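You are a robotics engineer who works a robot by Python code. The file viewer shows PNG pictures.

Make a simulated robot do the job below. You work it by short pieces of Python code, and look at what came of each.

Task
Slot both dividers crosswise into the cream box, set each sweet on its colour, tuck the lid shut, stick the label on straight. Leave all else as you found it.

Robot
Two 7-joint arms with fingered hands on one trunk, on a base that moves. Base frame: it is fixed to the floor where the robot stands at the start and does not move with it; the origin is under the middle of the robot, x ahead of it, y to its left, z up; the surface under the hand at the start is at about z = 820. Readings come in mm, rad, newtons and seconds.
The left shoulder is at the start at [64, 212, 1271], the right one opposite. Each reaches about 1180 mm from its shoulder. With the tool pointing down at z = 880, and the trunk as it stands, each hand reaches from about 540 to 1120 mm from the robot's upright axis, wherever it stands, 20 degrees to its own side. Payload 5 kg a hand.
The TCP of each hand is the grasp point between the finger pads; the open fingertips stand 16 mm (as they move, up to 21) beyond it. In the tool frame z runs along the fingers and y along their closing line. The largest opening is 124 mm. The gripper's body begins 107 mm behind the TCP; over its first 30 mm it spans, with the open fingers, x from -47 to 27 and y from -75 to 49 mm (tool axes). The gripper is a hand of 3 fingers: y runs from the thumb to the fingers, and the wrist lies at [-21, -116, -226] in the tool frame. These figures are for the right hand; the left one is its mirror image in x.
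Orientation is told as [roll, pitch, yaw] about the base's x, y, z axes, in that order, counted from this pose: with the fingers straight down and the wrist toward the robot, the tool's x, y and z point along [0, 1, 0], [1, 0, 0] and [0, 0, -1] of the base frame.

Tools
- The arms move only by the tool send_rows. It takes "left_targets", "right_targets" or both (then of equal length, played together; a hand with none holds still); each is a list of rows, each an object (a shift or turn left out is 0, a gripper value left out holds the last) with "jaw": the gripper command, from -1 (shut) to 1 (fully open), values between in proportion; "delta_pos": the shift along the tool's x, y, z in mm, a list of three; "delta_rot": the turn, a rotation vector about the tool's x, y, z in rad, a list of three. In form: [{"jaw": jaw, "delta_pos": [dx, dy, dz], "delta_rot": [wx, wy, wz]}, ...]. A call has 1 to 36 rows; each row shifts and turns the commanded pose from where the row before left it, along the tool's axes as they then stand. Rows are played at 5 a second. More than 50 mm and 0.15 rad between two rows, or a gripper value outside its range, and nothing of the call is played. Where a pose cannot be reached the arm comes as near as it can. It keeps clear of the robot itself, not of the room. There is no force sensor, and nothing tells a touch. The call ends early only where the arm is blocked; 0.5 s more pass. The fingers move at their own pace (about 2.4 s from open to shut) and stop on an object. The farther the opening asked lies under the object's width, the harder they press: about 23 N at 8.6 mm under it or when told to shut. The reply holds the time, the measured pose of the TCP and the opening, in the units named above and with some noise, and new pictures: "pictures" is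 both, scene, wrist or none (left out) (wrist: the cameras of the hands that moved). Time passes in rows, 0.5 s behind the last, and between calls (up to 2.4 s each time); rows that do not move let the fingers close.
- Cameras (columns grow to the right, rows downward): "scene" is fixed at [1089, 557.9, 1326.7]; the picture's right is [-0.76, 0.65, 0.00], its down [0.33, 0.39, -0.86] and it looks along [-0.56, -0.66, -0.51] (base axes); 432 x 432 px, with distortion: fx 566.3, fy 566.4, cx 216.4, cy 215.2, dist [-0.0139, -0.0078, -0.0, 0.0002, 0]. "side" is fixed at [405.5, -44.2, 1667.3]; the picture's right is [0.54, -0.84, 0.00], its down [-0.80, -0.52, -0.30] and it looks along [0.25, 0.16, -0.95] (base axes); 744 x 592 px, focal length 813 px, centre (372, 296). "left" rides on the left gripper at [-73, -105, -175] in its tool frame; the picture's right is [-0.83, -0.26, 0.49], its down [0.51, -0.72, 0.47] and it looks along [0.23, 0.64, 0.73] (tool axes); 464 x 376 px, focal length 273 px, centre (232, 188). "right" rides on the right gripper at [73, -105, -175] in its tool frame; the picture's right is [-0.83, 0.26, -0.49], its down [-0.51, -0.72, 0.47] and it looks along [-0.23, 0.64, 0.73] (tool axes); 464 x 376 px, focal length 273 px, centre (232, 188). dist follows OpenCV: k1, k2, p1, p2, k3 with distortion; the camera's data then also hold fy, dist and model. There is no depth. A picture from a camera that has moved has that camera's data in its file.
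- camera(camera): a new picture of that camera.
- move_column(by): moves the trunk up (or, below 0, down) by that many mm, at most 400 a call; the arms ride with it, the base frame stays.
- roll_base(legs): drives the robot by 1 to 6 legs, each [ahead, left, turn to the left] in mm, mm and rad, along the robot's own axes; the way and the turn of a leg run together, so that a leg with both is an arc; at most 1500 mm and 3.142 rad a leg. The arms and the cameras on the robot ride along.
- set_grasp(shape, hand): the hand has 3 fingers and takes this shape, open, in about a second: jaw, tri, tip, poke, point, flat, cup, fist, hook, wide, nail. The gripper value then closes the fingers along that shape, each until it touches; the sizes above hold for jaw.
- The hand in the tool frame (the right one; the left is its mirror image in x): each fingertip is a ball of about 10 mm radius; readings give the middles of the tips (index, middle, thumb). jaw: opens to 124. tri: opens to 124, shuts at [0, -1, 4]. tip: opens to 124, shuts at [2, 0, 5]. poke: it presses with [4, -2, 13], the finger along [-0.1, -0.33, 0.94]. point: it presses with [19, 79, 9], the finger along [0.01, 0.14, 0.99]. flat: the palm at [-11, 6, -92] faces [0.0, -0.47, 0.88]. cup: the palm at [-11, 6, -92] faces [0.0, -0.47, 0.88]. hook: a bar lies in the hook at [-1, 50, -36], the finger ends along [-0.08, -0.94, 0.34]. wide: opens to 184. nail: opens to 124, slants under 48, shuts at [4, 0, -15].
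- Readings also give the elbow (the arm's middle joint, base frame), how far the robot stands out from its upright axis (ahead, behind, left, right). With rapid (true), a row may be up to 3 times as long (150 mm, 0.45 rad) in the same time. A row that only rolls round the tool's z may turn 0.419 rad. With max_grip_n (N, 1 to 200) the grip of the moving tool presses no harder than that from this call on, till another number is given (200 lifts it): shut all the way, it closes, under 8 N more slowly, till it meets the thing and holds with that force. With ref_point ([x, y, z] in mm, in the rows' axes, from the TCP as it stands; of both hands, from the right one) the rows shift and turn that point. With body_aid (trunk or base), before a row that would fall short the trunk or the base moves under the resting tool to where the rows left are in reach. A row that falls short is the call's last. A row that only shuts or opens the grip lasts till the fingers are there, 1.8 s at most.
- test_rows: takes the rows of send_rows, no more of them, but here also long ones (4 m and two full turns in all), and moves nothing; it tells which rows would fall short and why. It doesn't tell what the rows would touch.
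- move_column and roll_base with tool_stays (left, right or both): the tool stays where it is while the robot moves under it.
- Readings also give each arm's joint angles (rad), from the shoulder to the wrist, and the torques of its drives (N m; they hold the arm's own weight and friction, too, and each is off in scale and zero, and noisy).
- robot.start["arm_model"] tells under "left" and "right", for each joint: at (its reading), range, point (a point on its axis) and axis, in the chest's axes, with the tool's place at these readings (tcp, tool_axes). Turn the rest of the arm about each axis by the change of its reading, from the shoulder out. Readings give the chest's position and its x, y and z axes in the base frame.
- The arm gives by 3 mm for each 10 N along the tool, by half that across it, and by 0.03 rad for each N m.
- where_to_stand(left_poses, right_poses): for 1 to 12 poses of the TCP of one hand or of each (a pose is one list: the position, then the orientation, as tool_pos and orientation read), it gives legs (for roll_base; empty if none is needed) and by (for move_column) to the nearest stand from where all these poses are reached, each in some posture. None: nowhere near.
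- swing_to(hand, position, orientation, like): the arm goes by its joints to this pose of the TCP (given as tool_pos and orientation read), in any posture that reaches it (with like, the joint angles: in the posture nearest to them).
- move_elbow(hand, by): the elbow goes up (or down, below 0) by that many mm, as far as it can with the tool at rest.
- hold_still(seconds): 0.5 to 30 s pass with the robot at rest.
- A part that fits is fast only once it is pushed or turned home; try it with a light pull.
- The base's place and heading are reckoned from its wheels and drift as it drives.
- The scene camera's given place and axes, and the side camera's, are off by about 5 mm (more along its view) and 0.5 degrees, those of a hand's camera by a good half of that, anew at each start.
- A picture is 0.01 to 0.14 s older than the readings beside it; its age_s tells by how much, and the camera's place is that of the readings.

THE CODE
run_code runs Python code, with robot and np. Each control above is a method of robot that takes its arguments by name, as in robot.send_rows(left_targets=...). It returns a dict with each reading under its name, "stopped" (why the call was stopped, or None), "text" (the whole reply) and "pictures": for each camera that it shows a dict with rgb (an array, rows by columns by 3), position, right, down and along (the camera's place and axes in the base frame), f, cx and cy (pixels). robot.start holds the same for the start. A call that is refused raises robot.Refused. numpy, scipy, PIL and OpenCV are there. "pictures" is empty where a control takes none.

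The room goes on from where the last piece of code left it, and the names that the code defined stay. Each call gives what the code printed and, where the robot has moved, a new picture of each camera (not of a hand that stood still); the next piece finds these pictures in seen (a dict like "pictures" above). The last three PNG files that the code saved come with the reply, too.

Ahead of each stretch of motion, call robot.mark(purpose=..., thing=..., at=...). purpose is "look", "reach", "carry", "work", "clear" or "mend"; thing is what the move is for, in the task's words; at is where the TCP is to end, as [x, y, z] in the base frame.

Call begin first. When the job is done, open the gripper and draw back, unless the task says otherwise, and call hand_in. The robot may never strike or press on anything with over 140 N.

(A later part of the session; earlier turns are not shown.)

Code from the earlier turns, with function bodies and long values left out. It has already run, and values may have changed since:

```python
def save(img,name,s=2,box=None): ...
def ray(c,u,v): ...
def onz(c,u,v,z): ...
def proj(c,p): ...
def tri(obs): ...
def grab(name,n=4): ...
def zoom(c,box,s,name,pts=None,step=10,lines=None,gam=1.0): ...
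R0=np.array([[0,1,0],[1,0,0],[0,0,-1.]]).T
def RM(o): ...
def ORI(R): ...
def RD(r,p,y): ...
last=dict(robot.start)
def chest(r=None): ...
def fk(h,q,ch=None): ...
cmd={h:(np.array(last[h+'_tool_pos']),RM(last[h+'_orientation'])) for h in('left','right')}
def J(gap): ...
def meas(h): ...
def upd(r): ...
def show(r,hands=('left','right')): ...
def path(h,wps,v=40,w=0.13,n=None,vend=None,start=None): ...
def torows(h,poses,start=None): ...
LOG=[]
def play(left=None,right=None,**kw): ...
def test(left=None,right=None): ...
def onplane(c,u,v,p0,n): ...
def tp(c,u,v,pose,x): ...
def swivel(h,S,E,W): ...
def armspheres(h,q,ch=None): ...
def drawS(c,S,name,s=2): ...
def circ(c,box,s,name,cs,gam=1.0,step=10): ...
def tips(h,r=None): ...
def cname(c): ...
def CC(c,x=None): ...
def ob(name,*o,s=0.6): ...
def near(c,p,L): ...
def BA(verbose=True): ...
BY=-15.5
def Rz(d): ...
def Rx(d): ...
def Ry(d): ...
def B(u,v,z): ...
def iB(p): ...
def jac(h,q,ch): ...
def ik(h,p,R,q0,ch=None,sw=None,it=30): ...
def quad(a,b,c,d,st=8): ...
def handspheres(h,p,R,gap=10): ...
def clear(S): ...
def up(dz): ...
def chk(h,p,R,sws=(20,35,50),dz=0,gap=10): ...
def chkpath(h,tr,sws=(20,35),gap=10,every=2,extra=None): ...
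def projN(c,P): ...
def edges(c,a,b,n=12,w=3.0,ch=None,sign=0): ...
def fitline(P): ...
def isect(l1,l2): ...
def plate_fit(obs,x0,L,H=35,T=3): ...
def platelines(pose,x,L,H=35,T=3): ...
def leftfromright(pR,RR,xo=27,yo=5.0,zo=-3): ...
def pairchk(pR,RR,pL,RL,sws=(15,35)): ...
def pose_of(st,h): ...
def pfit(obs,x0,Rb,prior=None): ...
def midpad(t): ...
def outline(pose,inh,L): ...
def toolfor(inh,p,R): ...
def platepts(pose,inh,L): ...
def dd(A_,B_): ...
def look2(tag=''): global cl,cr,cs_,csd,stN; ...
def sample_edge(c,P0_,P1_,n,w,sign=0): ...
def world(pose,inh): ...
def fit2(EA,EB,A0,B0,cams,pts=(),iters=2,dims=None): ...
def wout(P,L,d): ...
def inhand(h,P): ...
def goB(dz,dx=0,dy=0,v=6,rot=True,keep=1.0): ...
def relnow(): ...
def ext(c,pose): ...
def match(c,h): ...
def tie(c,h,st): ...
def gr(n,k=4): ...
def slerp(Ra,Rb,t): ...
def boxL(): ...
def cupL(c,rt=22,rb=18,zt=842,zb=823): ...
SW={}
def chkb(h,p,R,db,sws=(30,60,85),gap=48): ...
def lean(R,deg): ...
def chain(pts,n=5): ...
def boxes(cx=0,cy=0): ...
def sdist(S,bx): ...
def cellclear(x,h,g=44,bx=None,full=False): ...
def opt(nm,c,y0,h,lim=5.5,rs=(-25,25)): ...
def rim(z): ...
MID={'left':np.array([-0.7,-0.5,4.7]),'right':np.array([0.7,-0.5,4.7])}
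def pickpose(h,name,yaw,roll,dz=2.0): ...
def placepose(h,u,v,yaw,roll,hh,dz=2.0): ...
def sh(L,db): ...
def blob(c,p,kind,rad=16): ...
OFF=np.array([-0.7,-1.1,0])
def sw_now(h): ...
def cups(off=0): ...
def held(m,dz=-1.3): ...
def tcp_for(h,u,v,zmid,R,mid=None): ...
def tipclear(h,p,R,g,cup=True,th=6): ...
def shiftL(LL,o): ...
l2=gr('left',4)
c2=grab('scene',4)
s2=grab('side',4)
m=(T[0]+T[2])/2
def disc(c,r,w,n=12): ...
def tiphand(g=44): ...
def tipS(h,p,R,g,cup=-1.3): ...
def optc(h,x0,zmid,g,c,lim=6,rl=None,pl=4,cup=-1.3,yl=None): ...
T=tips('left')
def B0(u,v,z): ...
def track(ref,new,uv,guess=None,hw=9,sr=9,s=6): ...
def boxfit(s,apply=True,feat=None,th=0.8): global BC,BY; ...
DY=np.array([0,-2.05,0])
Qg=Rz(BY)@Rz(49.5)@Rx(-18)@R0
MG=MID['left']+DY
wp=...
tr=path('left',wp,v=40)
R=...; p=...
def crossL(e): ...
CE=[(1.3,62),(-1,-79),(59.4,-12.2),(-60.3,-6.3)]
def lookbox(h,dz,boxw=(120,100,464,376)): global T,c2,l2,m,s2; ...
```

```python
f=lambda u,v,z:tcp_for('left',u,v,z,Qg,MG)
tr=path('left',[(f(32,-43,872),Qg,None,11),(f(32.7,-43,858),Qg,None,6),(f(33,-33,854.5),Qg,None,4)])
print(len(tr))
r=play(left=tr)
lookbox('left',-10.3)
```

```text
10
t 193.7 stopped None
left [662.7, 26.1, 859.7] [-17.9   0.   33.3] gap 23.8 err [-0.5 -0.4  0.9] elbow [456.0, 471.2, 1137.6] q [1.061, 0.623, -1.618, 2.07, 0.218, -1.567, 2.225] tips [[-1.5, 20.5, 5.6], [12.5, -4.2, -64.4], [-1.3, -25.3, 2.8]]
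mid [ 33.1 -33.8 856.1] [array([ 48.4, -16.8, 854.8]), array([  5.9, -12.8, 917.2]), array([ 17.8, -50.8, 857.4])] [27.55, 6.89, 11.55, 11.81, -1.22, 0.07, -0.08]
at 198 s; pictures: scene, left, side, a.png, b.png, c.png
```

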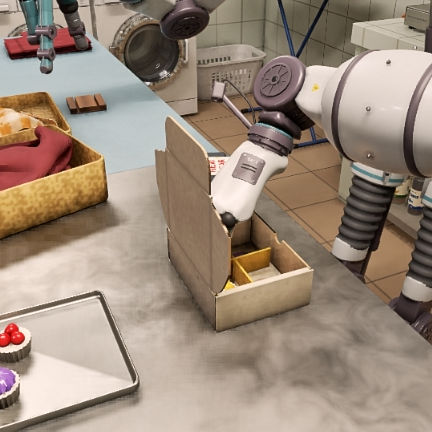

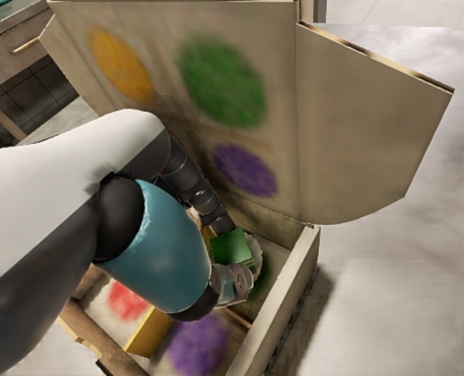

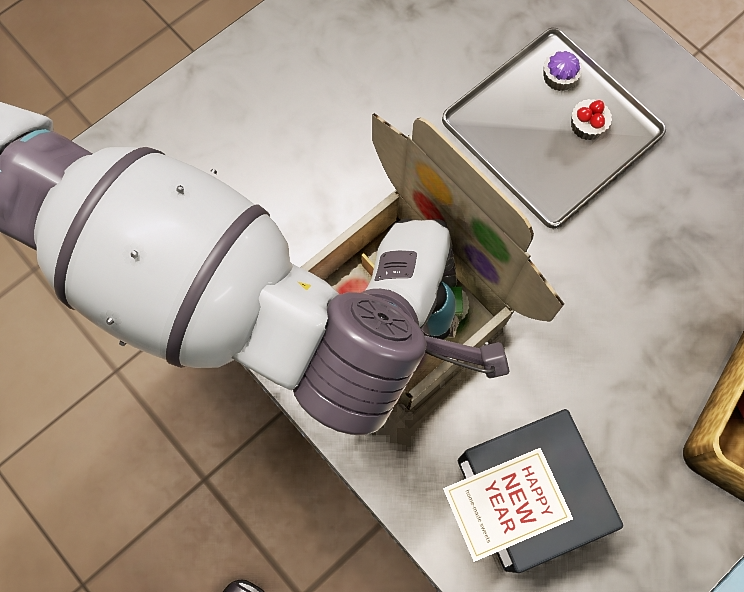

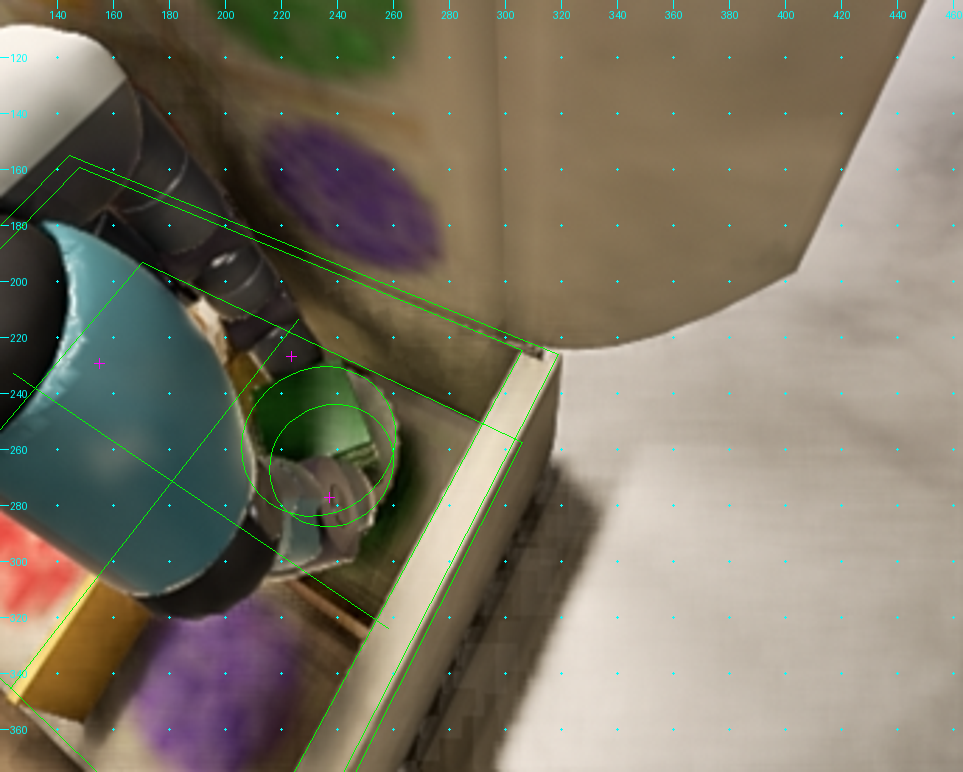

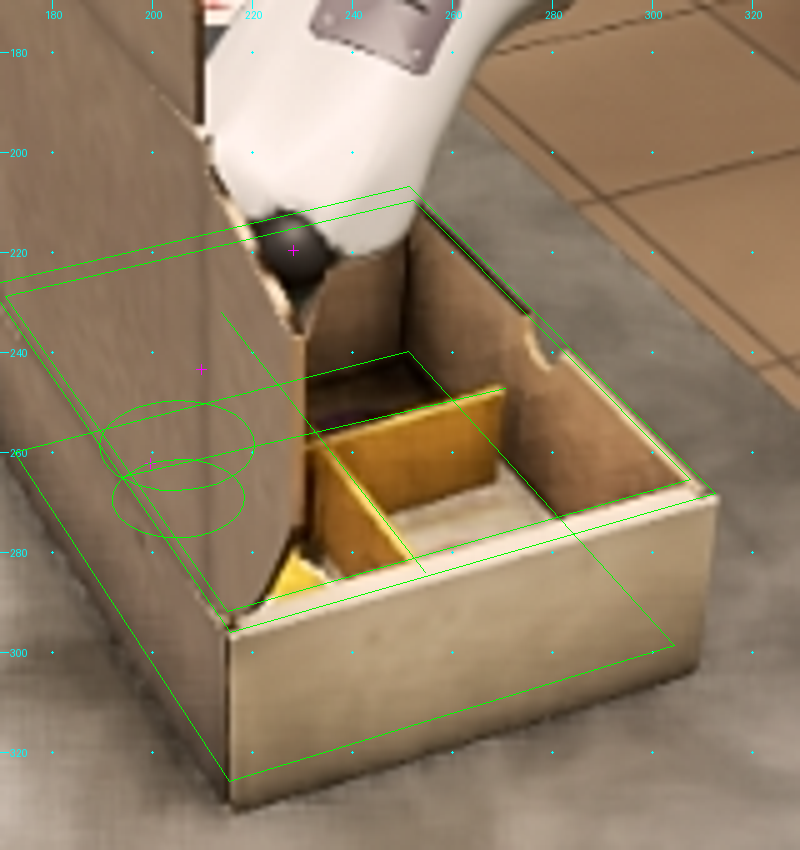

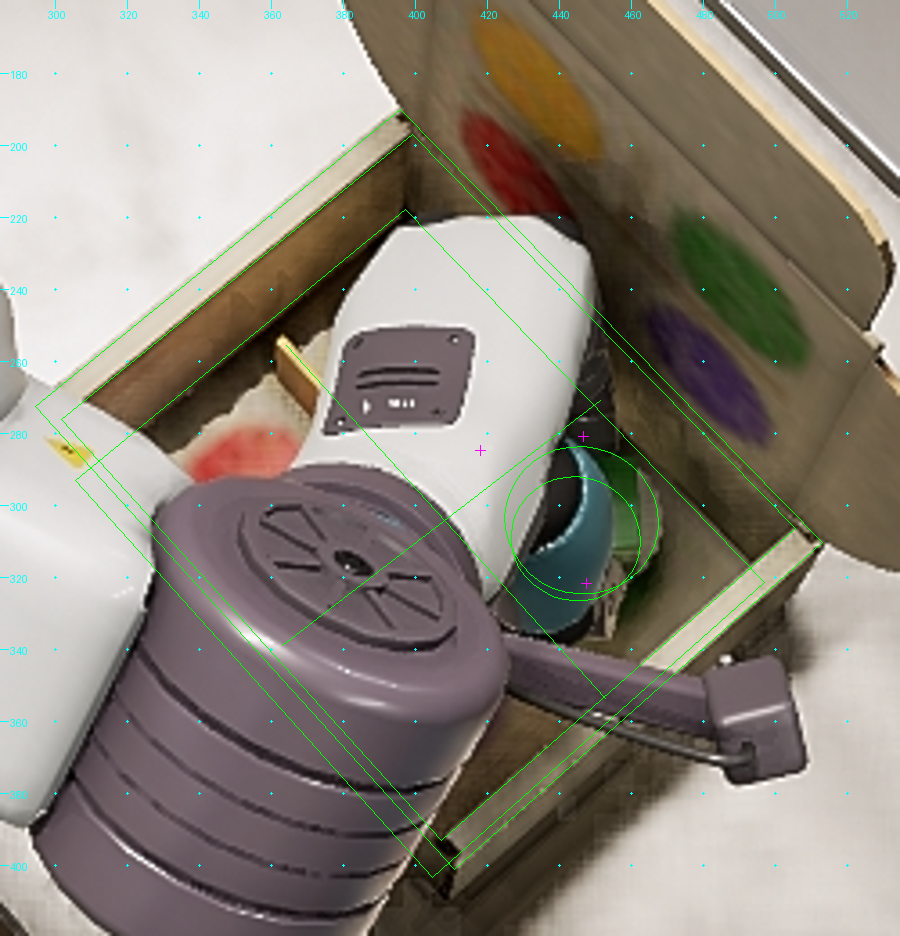

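```python
p1=f(33,-33.5,851.3)
r=play(left=[(p1,Qg,None),(p1,Qg,None),(p1,Qg,J(34)),(p1,Qg,J(34))])
lookbox('left',-10.3)
BX=boxes(0.5,-4)
for zm in(849,853,857):
    for g in (41,45): optc('left',[-35.5,-42,-50,0,-16],zm,g,(-31.3,-37),lim=8,rl=(-24,0))
```

```text
t 201.6 stopped None
left [662.5, 24.8, 856.0] [-18.    0.   33.5] gap 33.8 err [-0.6 -1.3  0.4] elbow [454.5, 471.2, 1133.0] q [1.058, 0.621, -1.618, 2.065, 0.213, -1.566, 2.225] tips [[0.0, 26.4, 6.2], [13.2, -4.9, -58.3], [-0.7, -27.5, 2.3]]
mid [ 33.7 -33.  852.1] [array([ 51.5, -12.7, 850.1]), array([  6.4, -15.4, 907.3]), array([ 16. , -53.3, 854. ])] [27.93, 6.47, 11.29, 11.47, -1.08, 0.06, -0.06]
849 41 [-35.6 -43.7 -47.4   0.6 -24. ] {'front': -0.7, 'right': -0.8, 'long': -0.9, 'short': -0.9}
849 45 [-36.4 -41.5 -46.    2.3 -17.4] {'front': -2.7, 'right': -1.1, 'long': -1.4, 'short': -1.3}
853 41 [-34.3 -42.5 -47.6  -0.3 -24. ] {'front': 0.5, 'right': 0.4, 'long': 0.3, 'short': 0.2}
853 45 [-34.  -42.8 -47.2  -0.5 -24. ] {'front': -0.7, 'right': -0.8, 'long': -0.7, 'short': -0.8}
857 41 [-34.7 -40.3 -47.4   3.5 -24. ] {'front': 1.9, 'right': 1.9, 'long': 1.5, 'short': 1.6}
857 45 [-34.8 -40.6 -47.2   2.9 -24. ] {'front': 0.5, 'right': 0.5, 'long': 0.5, 'short': 0.5}
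at 205 s; pictures: scene, left, side, a.png, b.png, c.png
```

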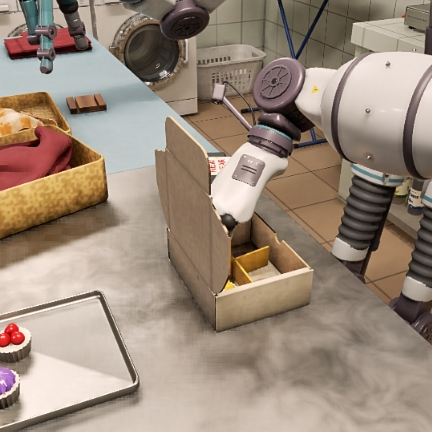

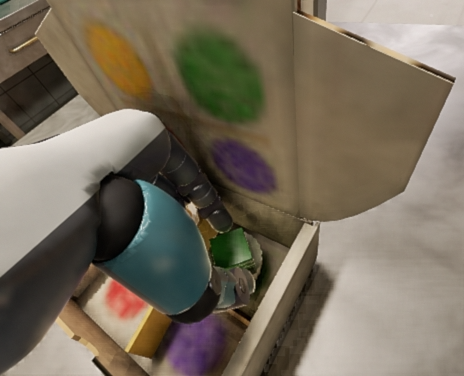

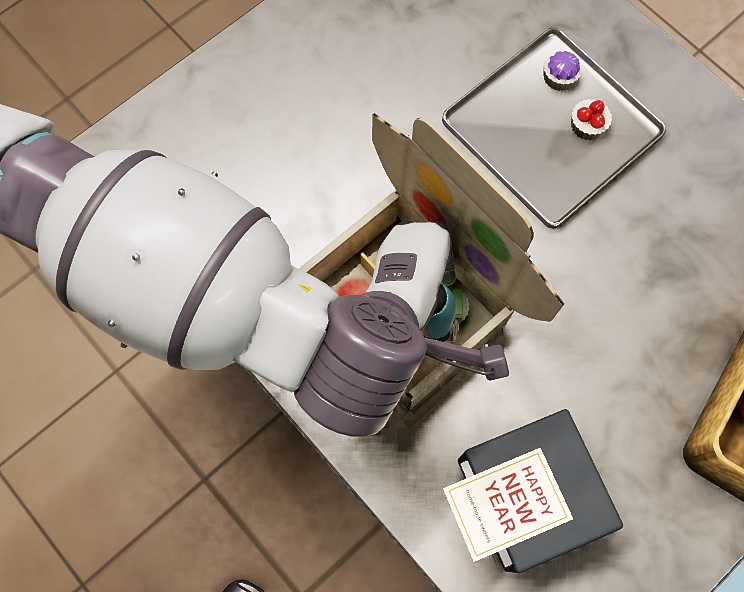

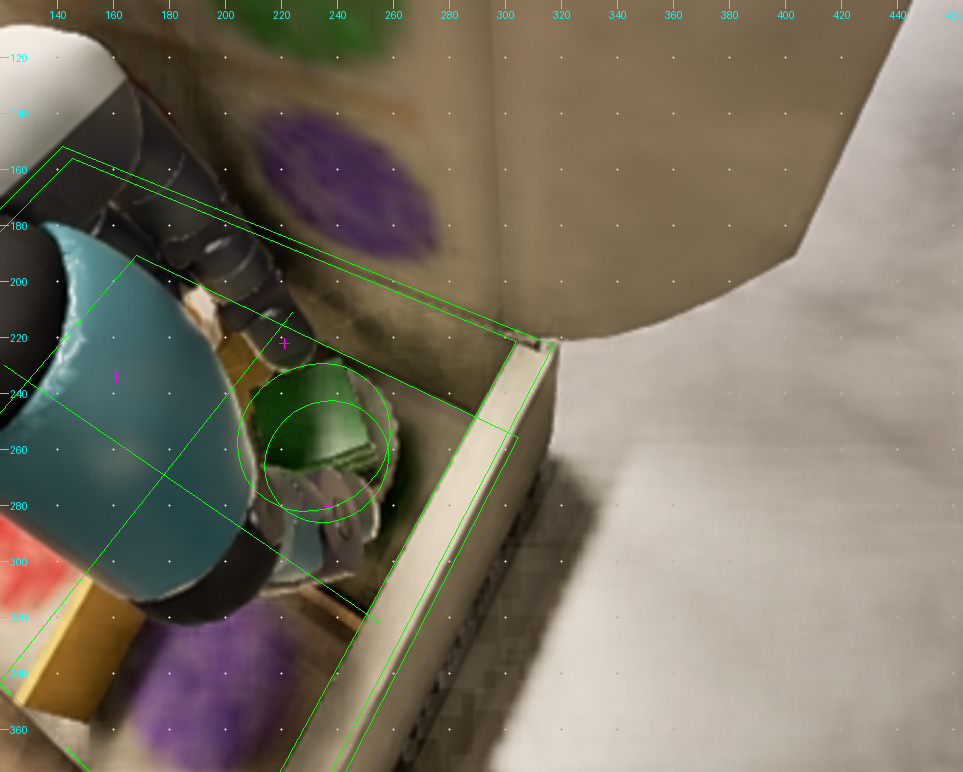

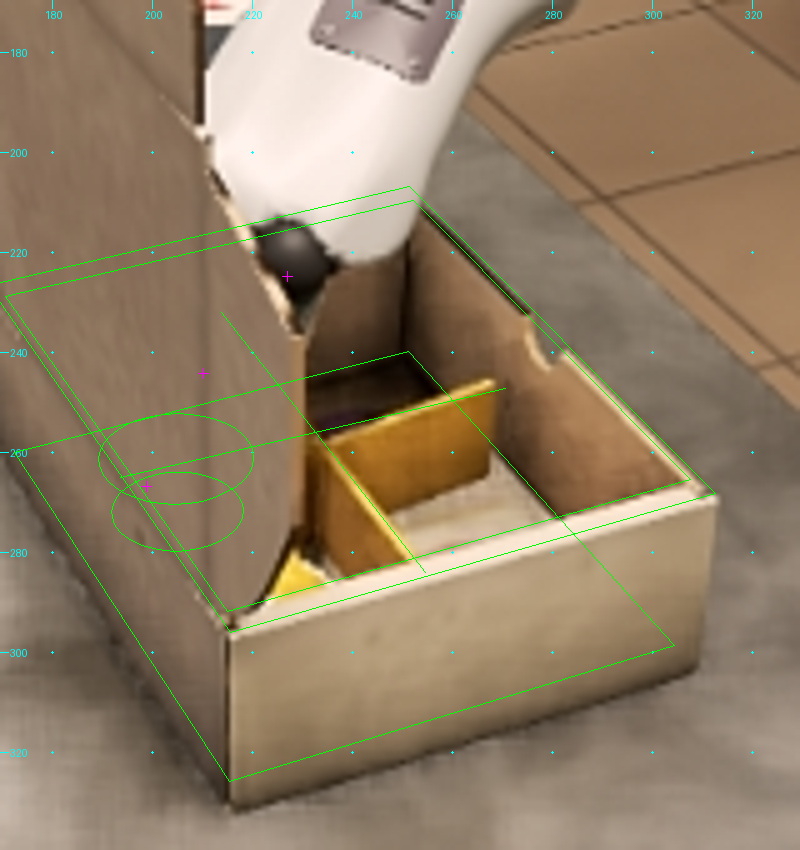

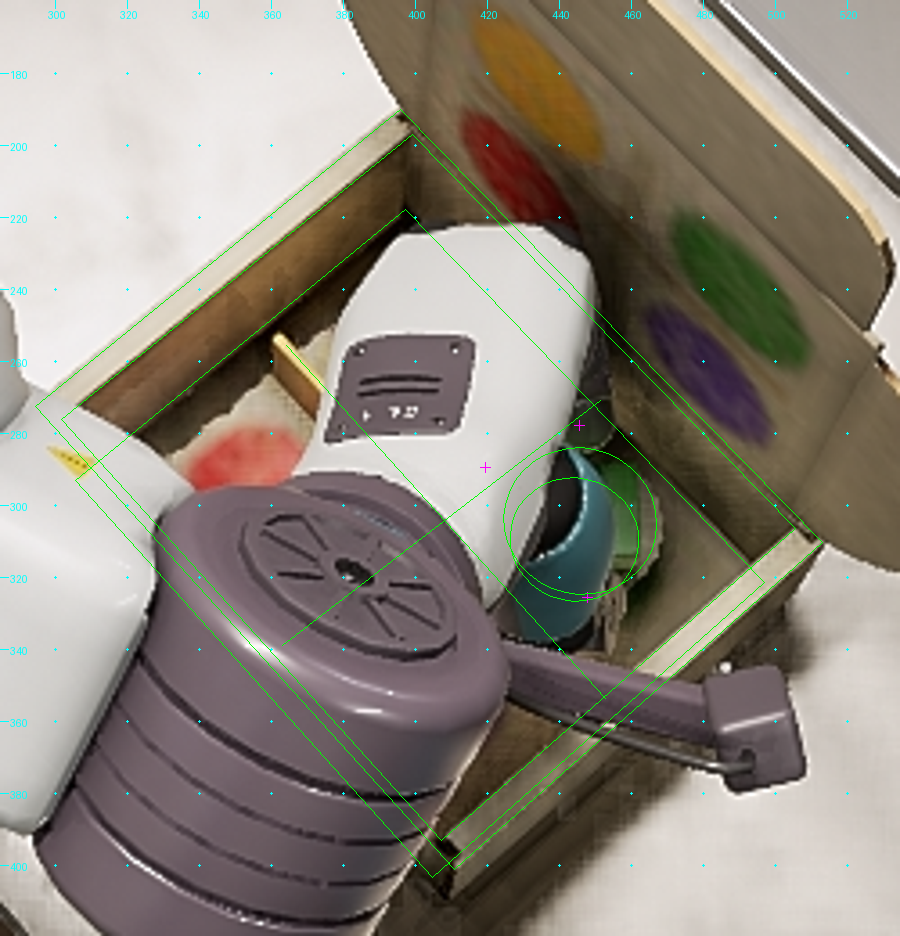

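```python
Rp=Rz(-33)@Rx(-21)@R0; pp=np.array([985.9,58.2,841.3])+OFF-Rp@np.array([-0.4,-0.3,3.9])
wp=[(f(32.5,-34,866),Qg,J(34),7),(f(28,-33,895),Qg,J(34),18),(f(12,0,920),Rz(28)@Rx(-18)@R0,J(36),32),(B(-3,110,925),Rz(5)@Rx(-18)@R0,J(40)),(B(25,205,928),Rz(-12)@Rx(-19)@R0,J(44)),((835,250,928),Rz(-25)@Rx(-20)@R0,J(50)),((955,140,918),Rz(-33)@Rx(-21)@R0,J(55)),(pp+[0,0,36],Rp,J(55),25)]
tr=path('left',wp,v=44); print(len(tr))
BX=boxes(0.5,-3)
for p,R,j in tr: print(np.round(iB(p)),tipclear('left',p,R,(j+1)*62,None,th=30))
chkpath('left',tr+[(pp,Rp,None)],sws=(40,60,80),gap=40)
test(left=tr+[(pp,Rp,None)])
```

```text
24
[ 33. -32. 856.] {'back': 0.7, 'right': 11.5, 'lid': 0.7, 'wings': 0.7, 'long': 0.7, 'short': -4.6}
[ 33. -32. 861.] {'back': 0.8, 'right': 11.4, 'lid': 0.8, 'wings': 0.8, 'long': 2.2, 'short': -2.2}
[ 32. -32. 869.] {'back': 3.0, 'right': 13.9, 'lid': 1.2, 'wings': 1.2, 'long': 5.9, 'short': 2.5}
[ 31. -32. 884.] {'back': 7.6, 'right': 16.9, 'lid': 2.8, 'wings': 2.8, 'long': 15.7, 'short': 15.0}
[ 27. -30. 902.] {'back': 18.3, 'right': 23.9, 'lid': 6.4, 'wings': 6.4}
[ 15.  -8. 922.] {'lid': 15.1, 'wings': 15.1}
[  7.  20. 924.] {'lid': 19.4, 'wings': 19.4}
[  2.  51. 925.] {'lid': 21.6, 'wings': 20.4}
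[ -1.  85. 925.] {'wings': 19.7}
[ -3. 120. 925.] {'wings': 24.2}
[  3. 167. 927.] {}
[ 20. 202. 928.] {}
[ 52. 212. 928.] {}
[ 95. 222. 928.] {}
[135. 231. 928.] {}
[173. 227. 927.] {}
[215. 209. 925.] {}
[253. 183. 922.] {}
[281. 160. 918.] {}
[298. 141. 913.] {}
[313. 124. 905.] {}
[326. 108. 895.] {}
[332.  95. 886.] {}
[335.  89. 881.] {}
left sw 40 arm {'lid': 37} e 0.0
left sw 60 arm {'lid': 62} e 0.0
left sw 80 arm {} e 0.0
left hand {'table': 5, 'lid': 1, 'walls': 0}
every row is in reach
left fingertips at the last pose, as now bent (base frame): [[1008.0, 42.0, 841.0], [1001.0, 88.0, 894.0], [962.0, 72.0, 843.0]]
at 208 s; pictures: scene, side
```

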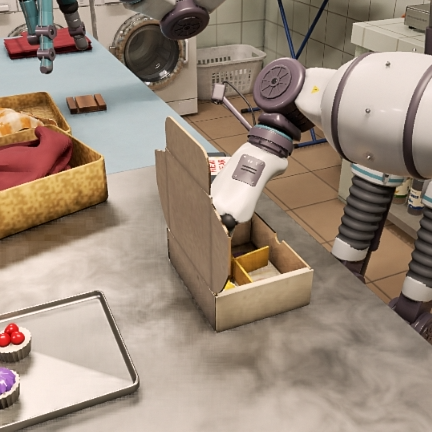

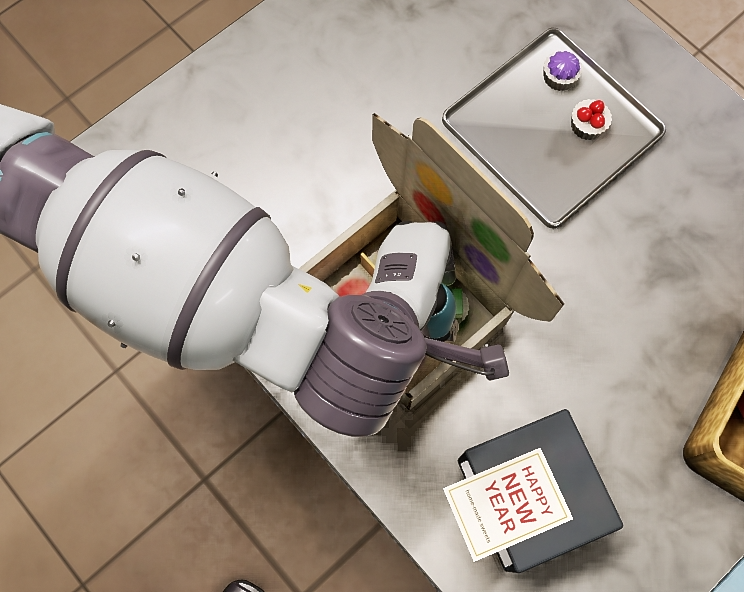

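```python
robot.mark(purpose='reach',thing='purple sweet',at=[float(x) for x in pp])
tr=[(p,R,J(34) if i<5 else max(j,J(38))) for i,(p,R,j) in enumerate(tr)]
r=play(left=tr); print('swivel',sw_now('left'))
l1=gr('left',4); s1=grab('side',6); c1=grab('scene',4)
T=tips('left'); print(T)
PLs=cupL(SW['purple'],22.7,19.5,843,823.5)
zoom(CC(l1),(150,140,350,340),4.5,'a.png',lines=shiftL(PLs,OFF)+[[t,t-[0,0,36]] for t in (T[0],T[2])],pts=T,step=20)
zoom(CC(s1),(490,0,640,150),5,'b.png',lines=PLs+[[t-OFF,t-OFF-[0,0,36]] for t in (T[0],T[2])],pts=[t-OFF for t in T],step=20)
boxfit(s1)
zoom(CC(s1),(285,160,535,420),4,'c.png',lines=boxL(),step=20)
```

```text
t 213.3 stopped None
left [986.6, 61.0, 881.9] [-21.   -0.1 -33. ] gap 53.7 err [0.2 2.6 1.1] elbow [558.0, 364.6, 1230.8] q [1.365, 0.384, -1.623, 0.833, 2.047, -0.672, -0.335] tips [[0.1, 36.4, 5.1], [12.8, -4.2, -57.0], [0.1, -38.5, 2.9]]
swivel 92
[array([1016.2,   39.7,  877.2]), array([1000.6,   90.5,  930.5]), array([953.8,  81.2, 879.1])]
(-70, 88, 879) 0.99 [-0.1 -0.   0. ]
(-70, -88, 879) 0.98 [-0. -0.  0.]
(69, 88, 879) 0.96 [ 0.1 -0.   0. ]
(69, -88, 879) 0.89 [0. 0. 0.]
(-69, 0, 874) 0.91 [-0.   0.1  0. ]
box [640.3  65.3 -16. ] res 0.11911435838976558
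at 218 s; pictures: scene, left, side, a.png, b.png, c.png
```

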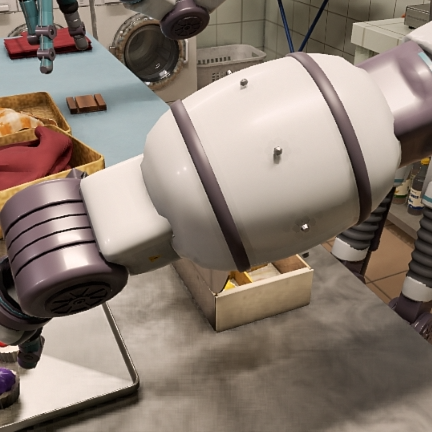

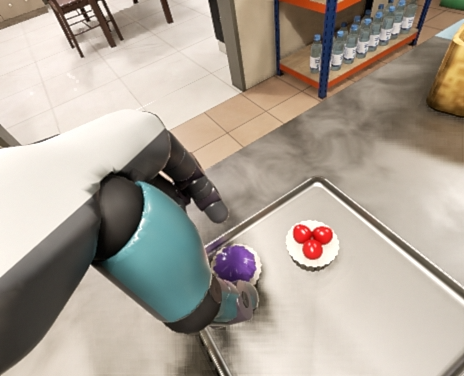

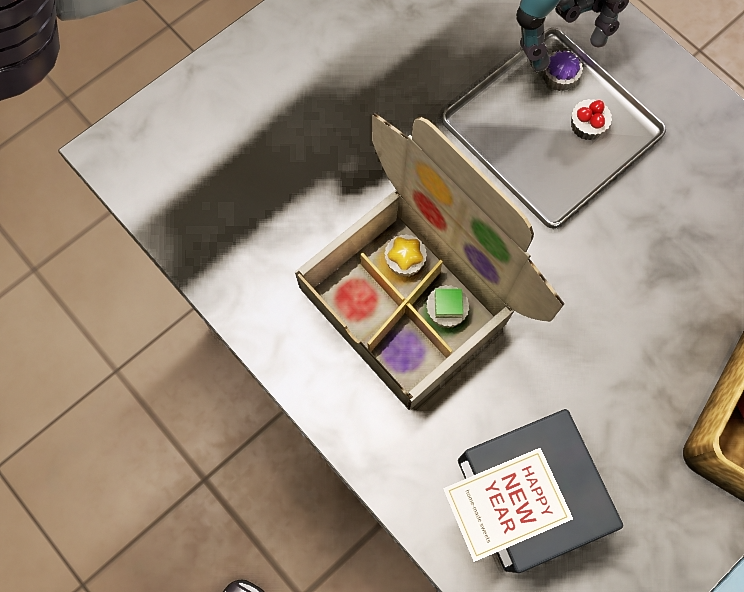

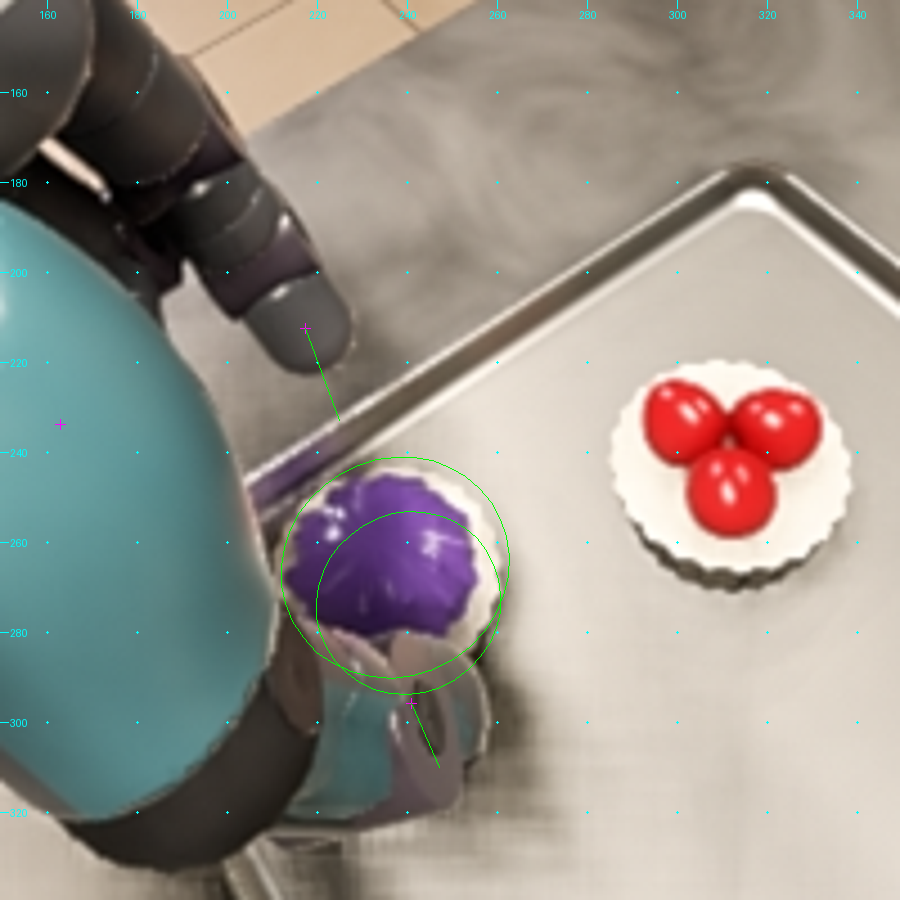

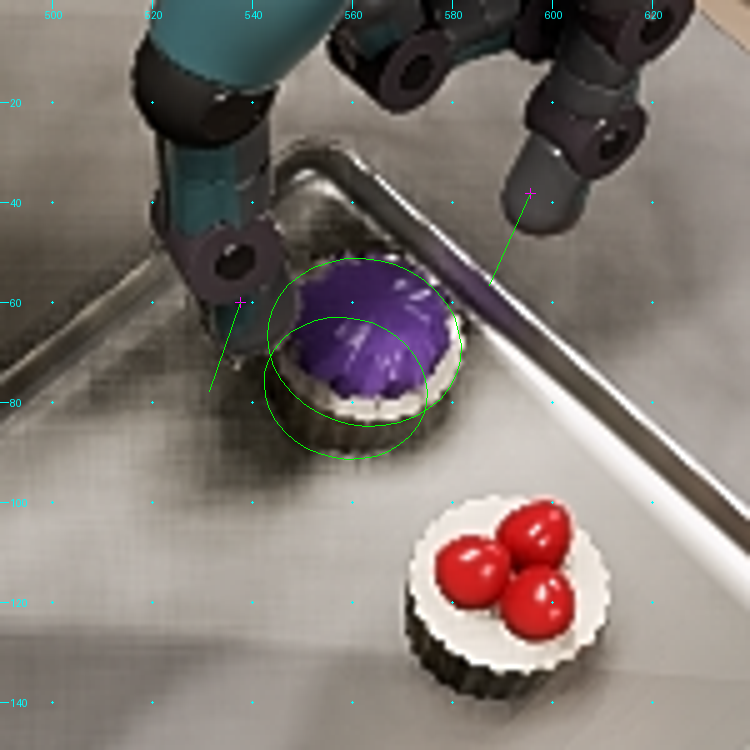

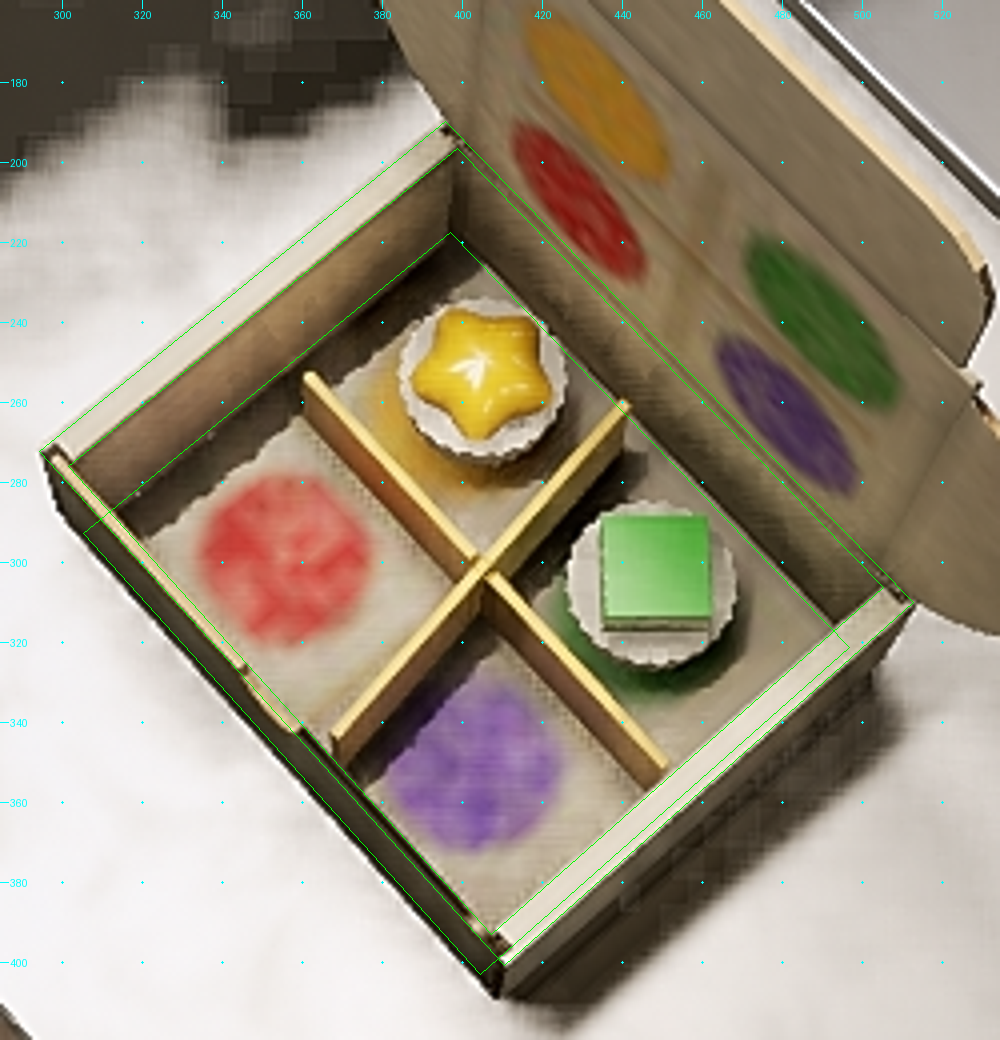

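```python
S1=CC(s1)
CE=[tuple(iB(onz(S1,285+x/4-.5,160+y/4-.5,856.3))[:2]) for x,y in((308,375),(666,767),(627,404),(336,738))]; print(np.round(CE,1)); print('green',iB(onz(S1,285+652/4-.5,160+582/4-.5,842.5)))
pp2=pp+[-0.2,0.3,-0.8]
tr=path('left',[(pp2,Rp,J(54))],v=12)
r=play(left=tr); print(tips('left'))
```

```text
[[  0.9  65.7]
 [ -0.8 -76. ]
 [ 59.3   3.3]
 [-59.4 -14.2]]
green [ 34.3 -35.1 842.5]
t 221.4 stopped None
left [984.3, 56.6, 845.9] [-21.   -0.5 -33.1] gap 52.5 err [-1.9 -2.1  1.9] elbow [555.0, 348.6, 1203.4] q [1.306, 0.342, -1.576, 0.747, 2.053, -0.675, -0.415] tips [[-0.5, 35.0, 4.4], [12.8, -4.2, -57.0], [0.1, -38.5, 2.9]]
[array([1012.5,   35.7,  842.3]), array([998.2,  86.2, 894.5]), array([951.6,  76.8, 842.8])]
at 222 s; pictures: scene, left, side
```

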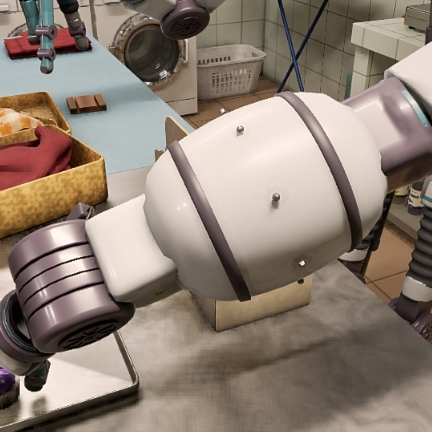

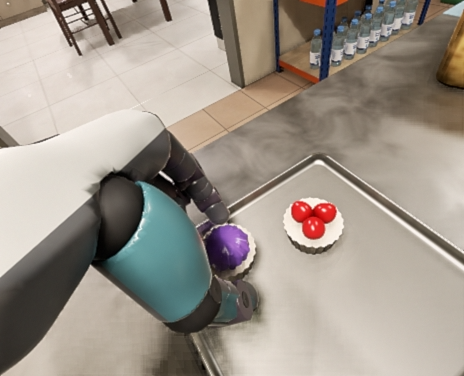

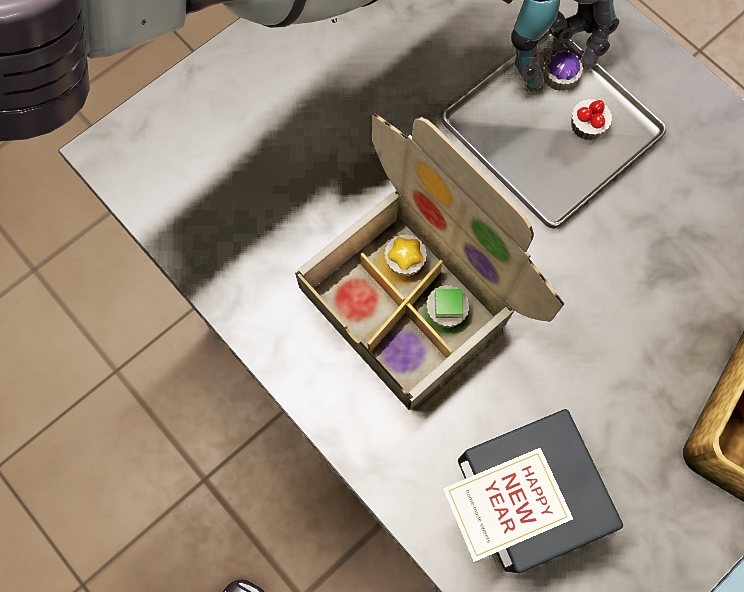

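```python
l1=gr('left',4); s1=grab('side',6); T=tips('left'); print(last['left_joint torques'], LOG[-2]['left_joint torques'])
zoom(CC(l1),(170,180,300,310),7,'a.png',lines=shiftL(PLs,OFF)+[[T[0],T[2]]],pts=T+[(T[0]+T[2])/2],step=20)
zoom(CC(s1),(500,10,630,130),7,'b.png',lines=PLs+[[T[0]-OFF,T[2]-OFF]],pts=[t-OFF for t in T]+[(T[0]+T[2])/2-OFF],step=20)
```

```text
[45.03, 5.44, 8.56, 3.69, 0.66, 1.23, -0.07] [46.3, 4.96, 10.3, 3.76, 0.97, 1.08, -0.08]
at 226 s; pictures: a.png, b.png
```

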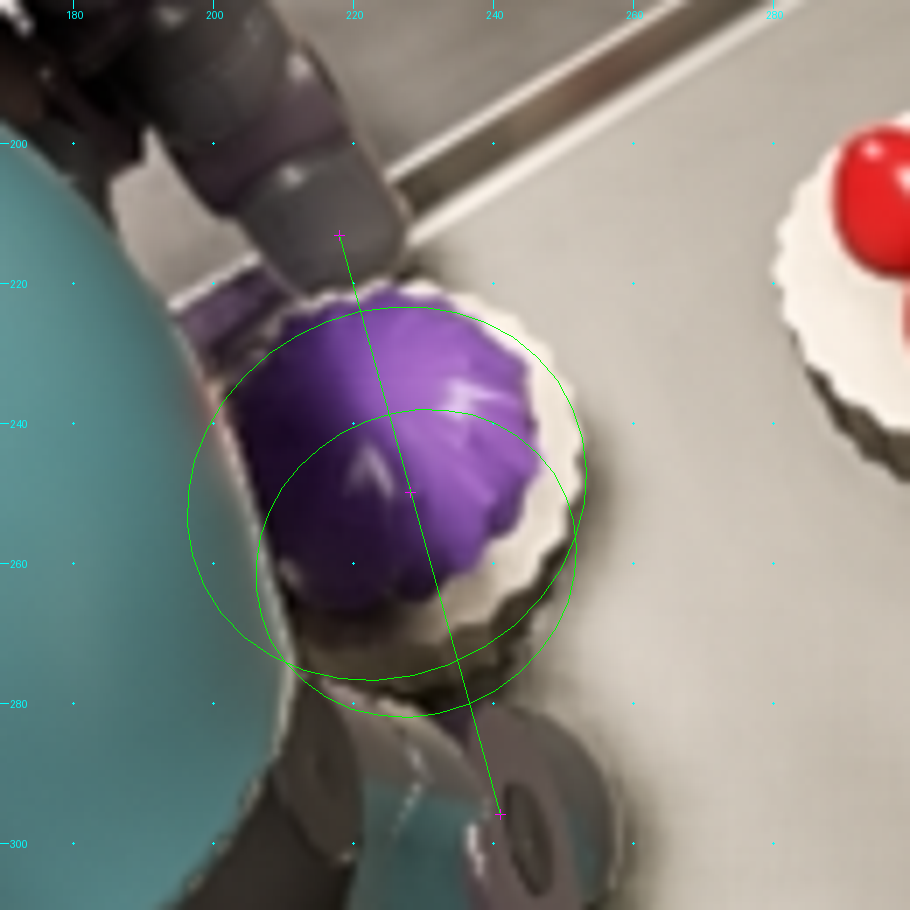

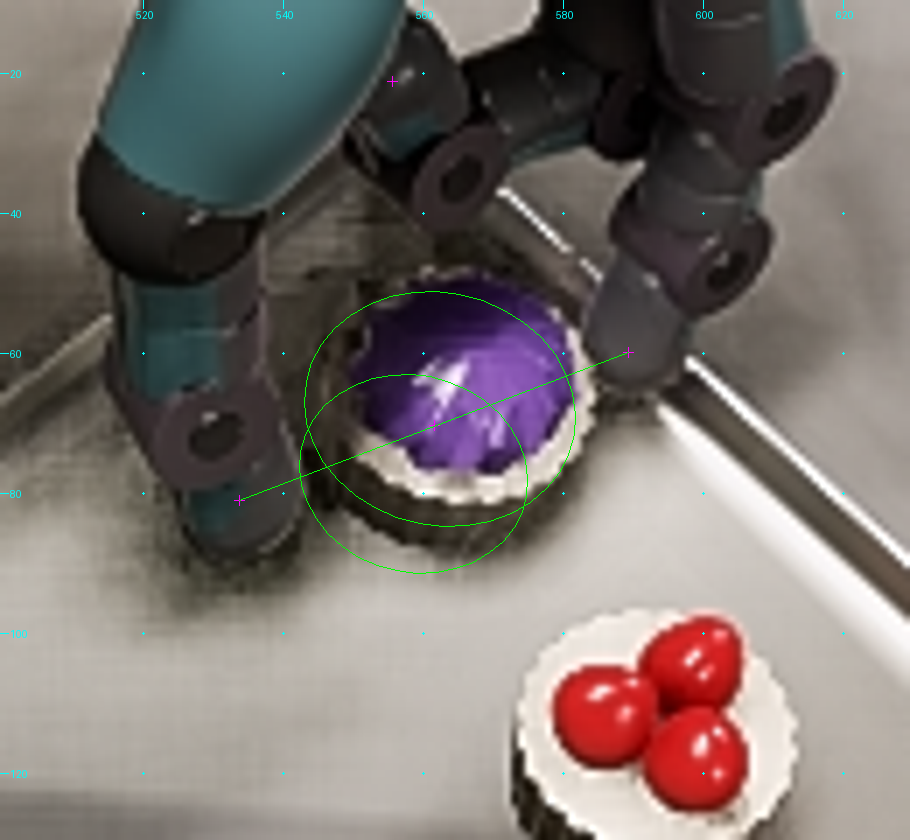

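```python
pp3=pp2+[3.8,2.0,0]
r=play(left=[(pp3,Rp,J(54)),(pp3,Rp,J(54))]+[(pp3,Rp,J(30))]*3,max_grip_n=5); print(tips('left'))
l1=gr('left',4); s1=grab('side',6); T=tips('left'); m=(T[0]+T[2])/2
zoom(CC(l1),(170,180,300,310),7,'a.png',lines=held(m,0)+[[T[0],T[2]]],pts=T+[m],step=20)
zoom(CC(s1),(500,10,630,130),7,'b.png',lines=held(m-OFF,0)+[[T[0]-OFF,T[2]-OFF]],pts=[t-OFF for t in T]+[m-OFF],step=20)
```

```text
t 230.4 stopped None
left [991.1, 59.7, 843.4] [-21.   -0.3 -33. ] gap 36.2 err [ 1.1 -1.  -0.6] elbow [556.2, 343.2, 1202.8] q [1.304, 0.328, -1.566, 0.716, 2.058, -0.688, -0.433] tips [[-2.6, 26.9, 6.2], [13.4, -4.6, -66.6], [-0.3, -32.1, 4.0]]
[array([1011.1,   41.1,  838.7]), array([1006.8,   92.8,  900.8]), array([963.3,  75.7, 839.6])]
at 233 s; pictures: scene, left, side, a.png, b.png
```

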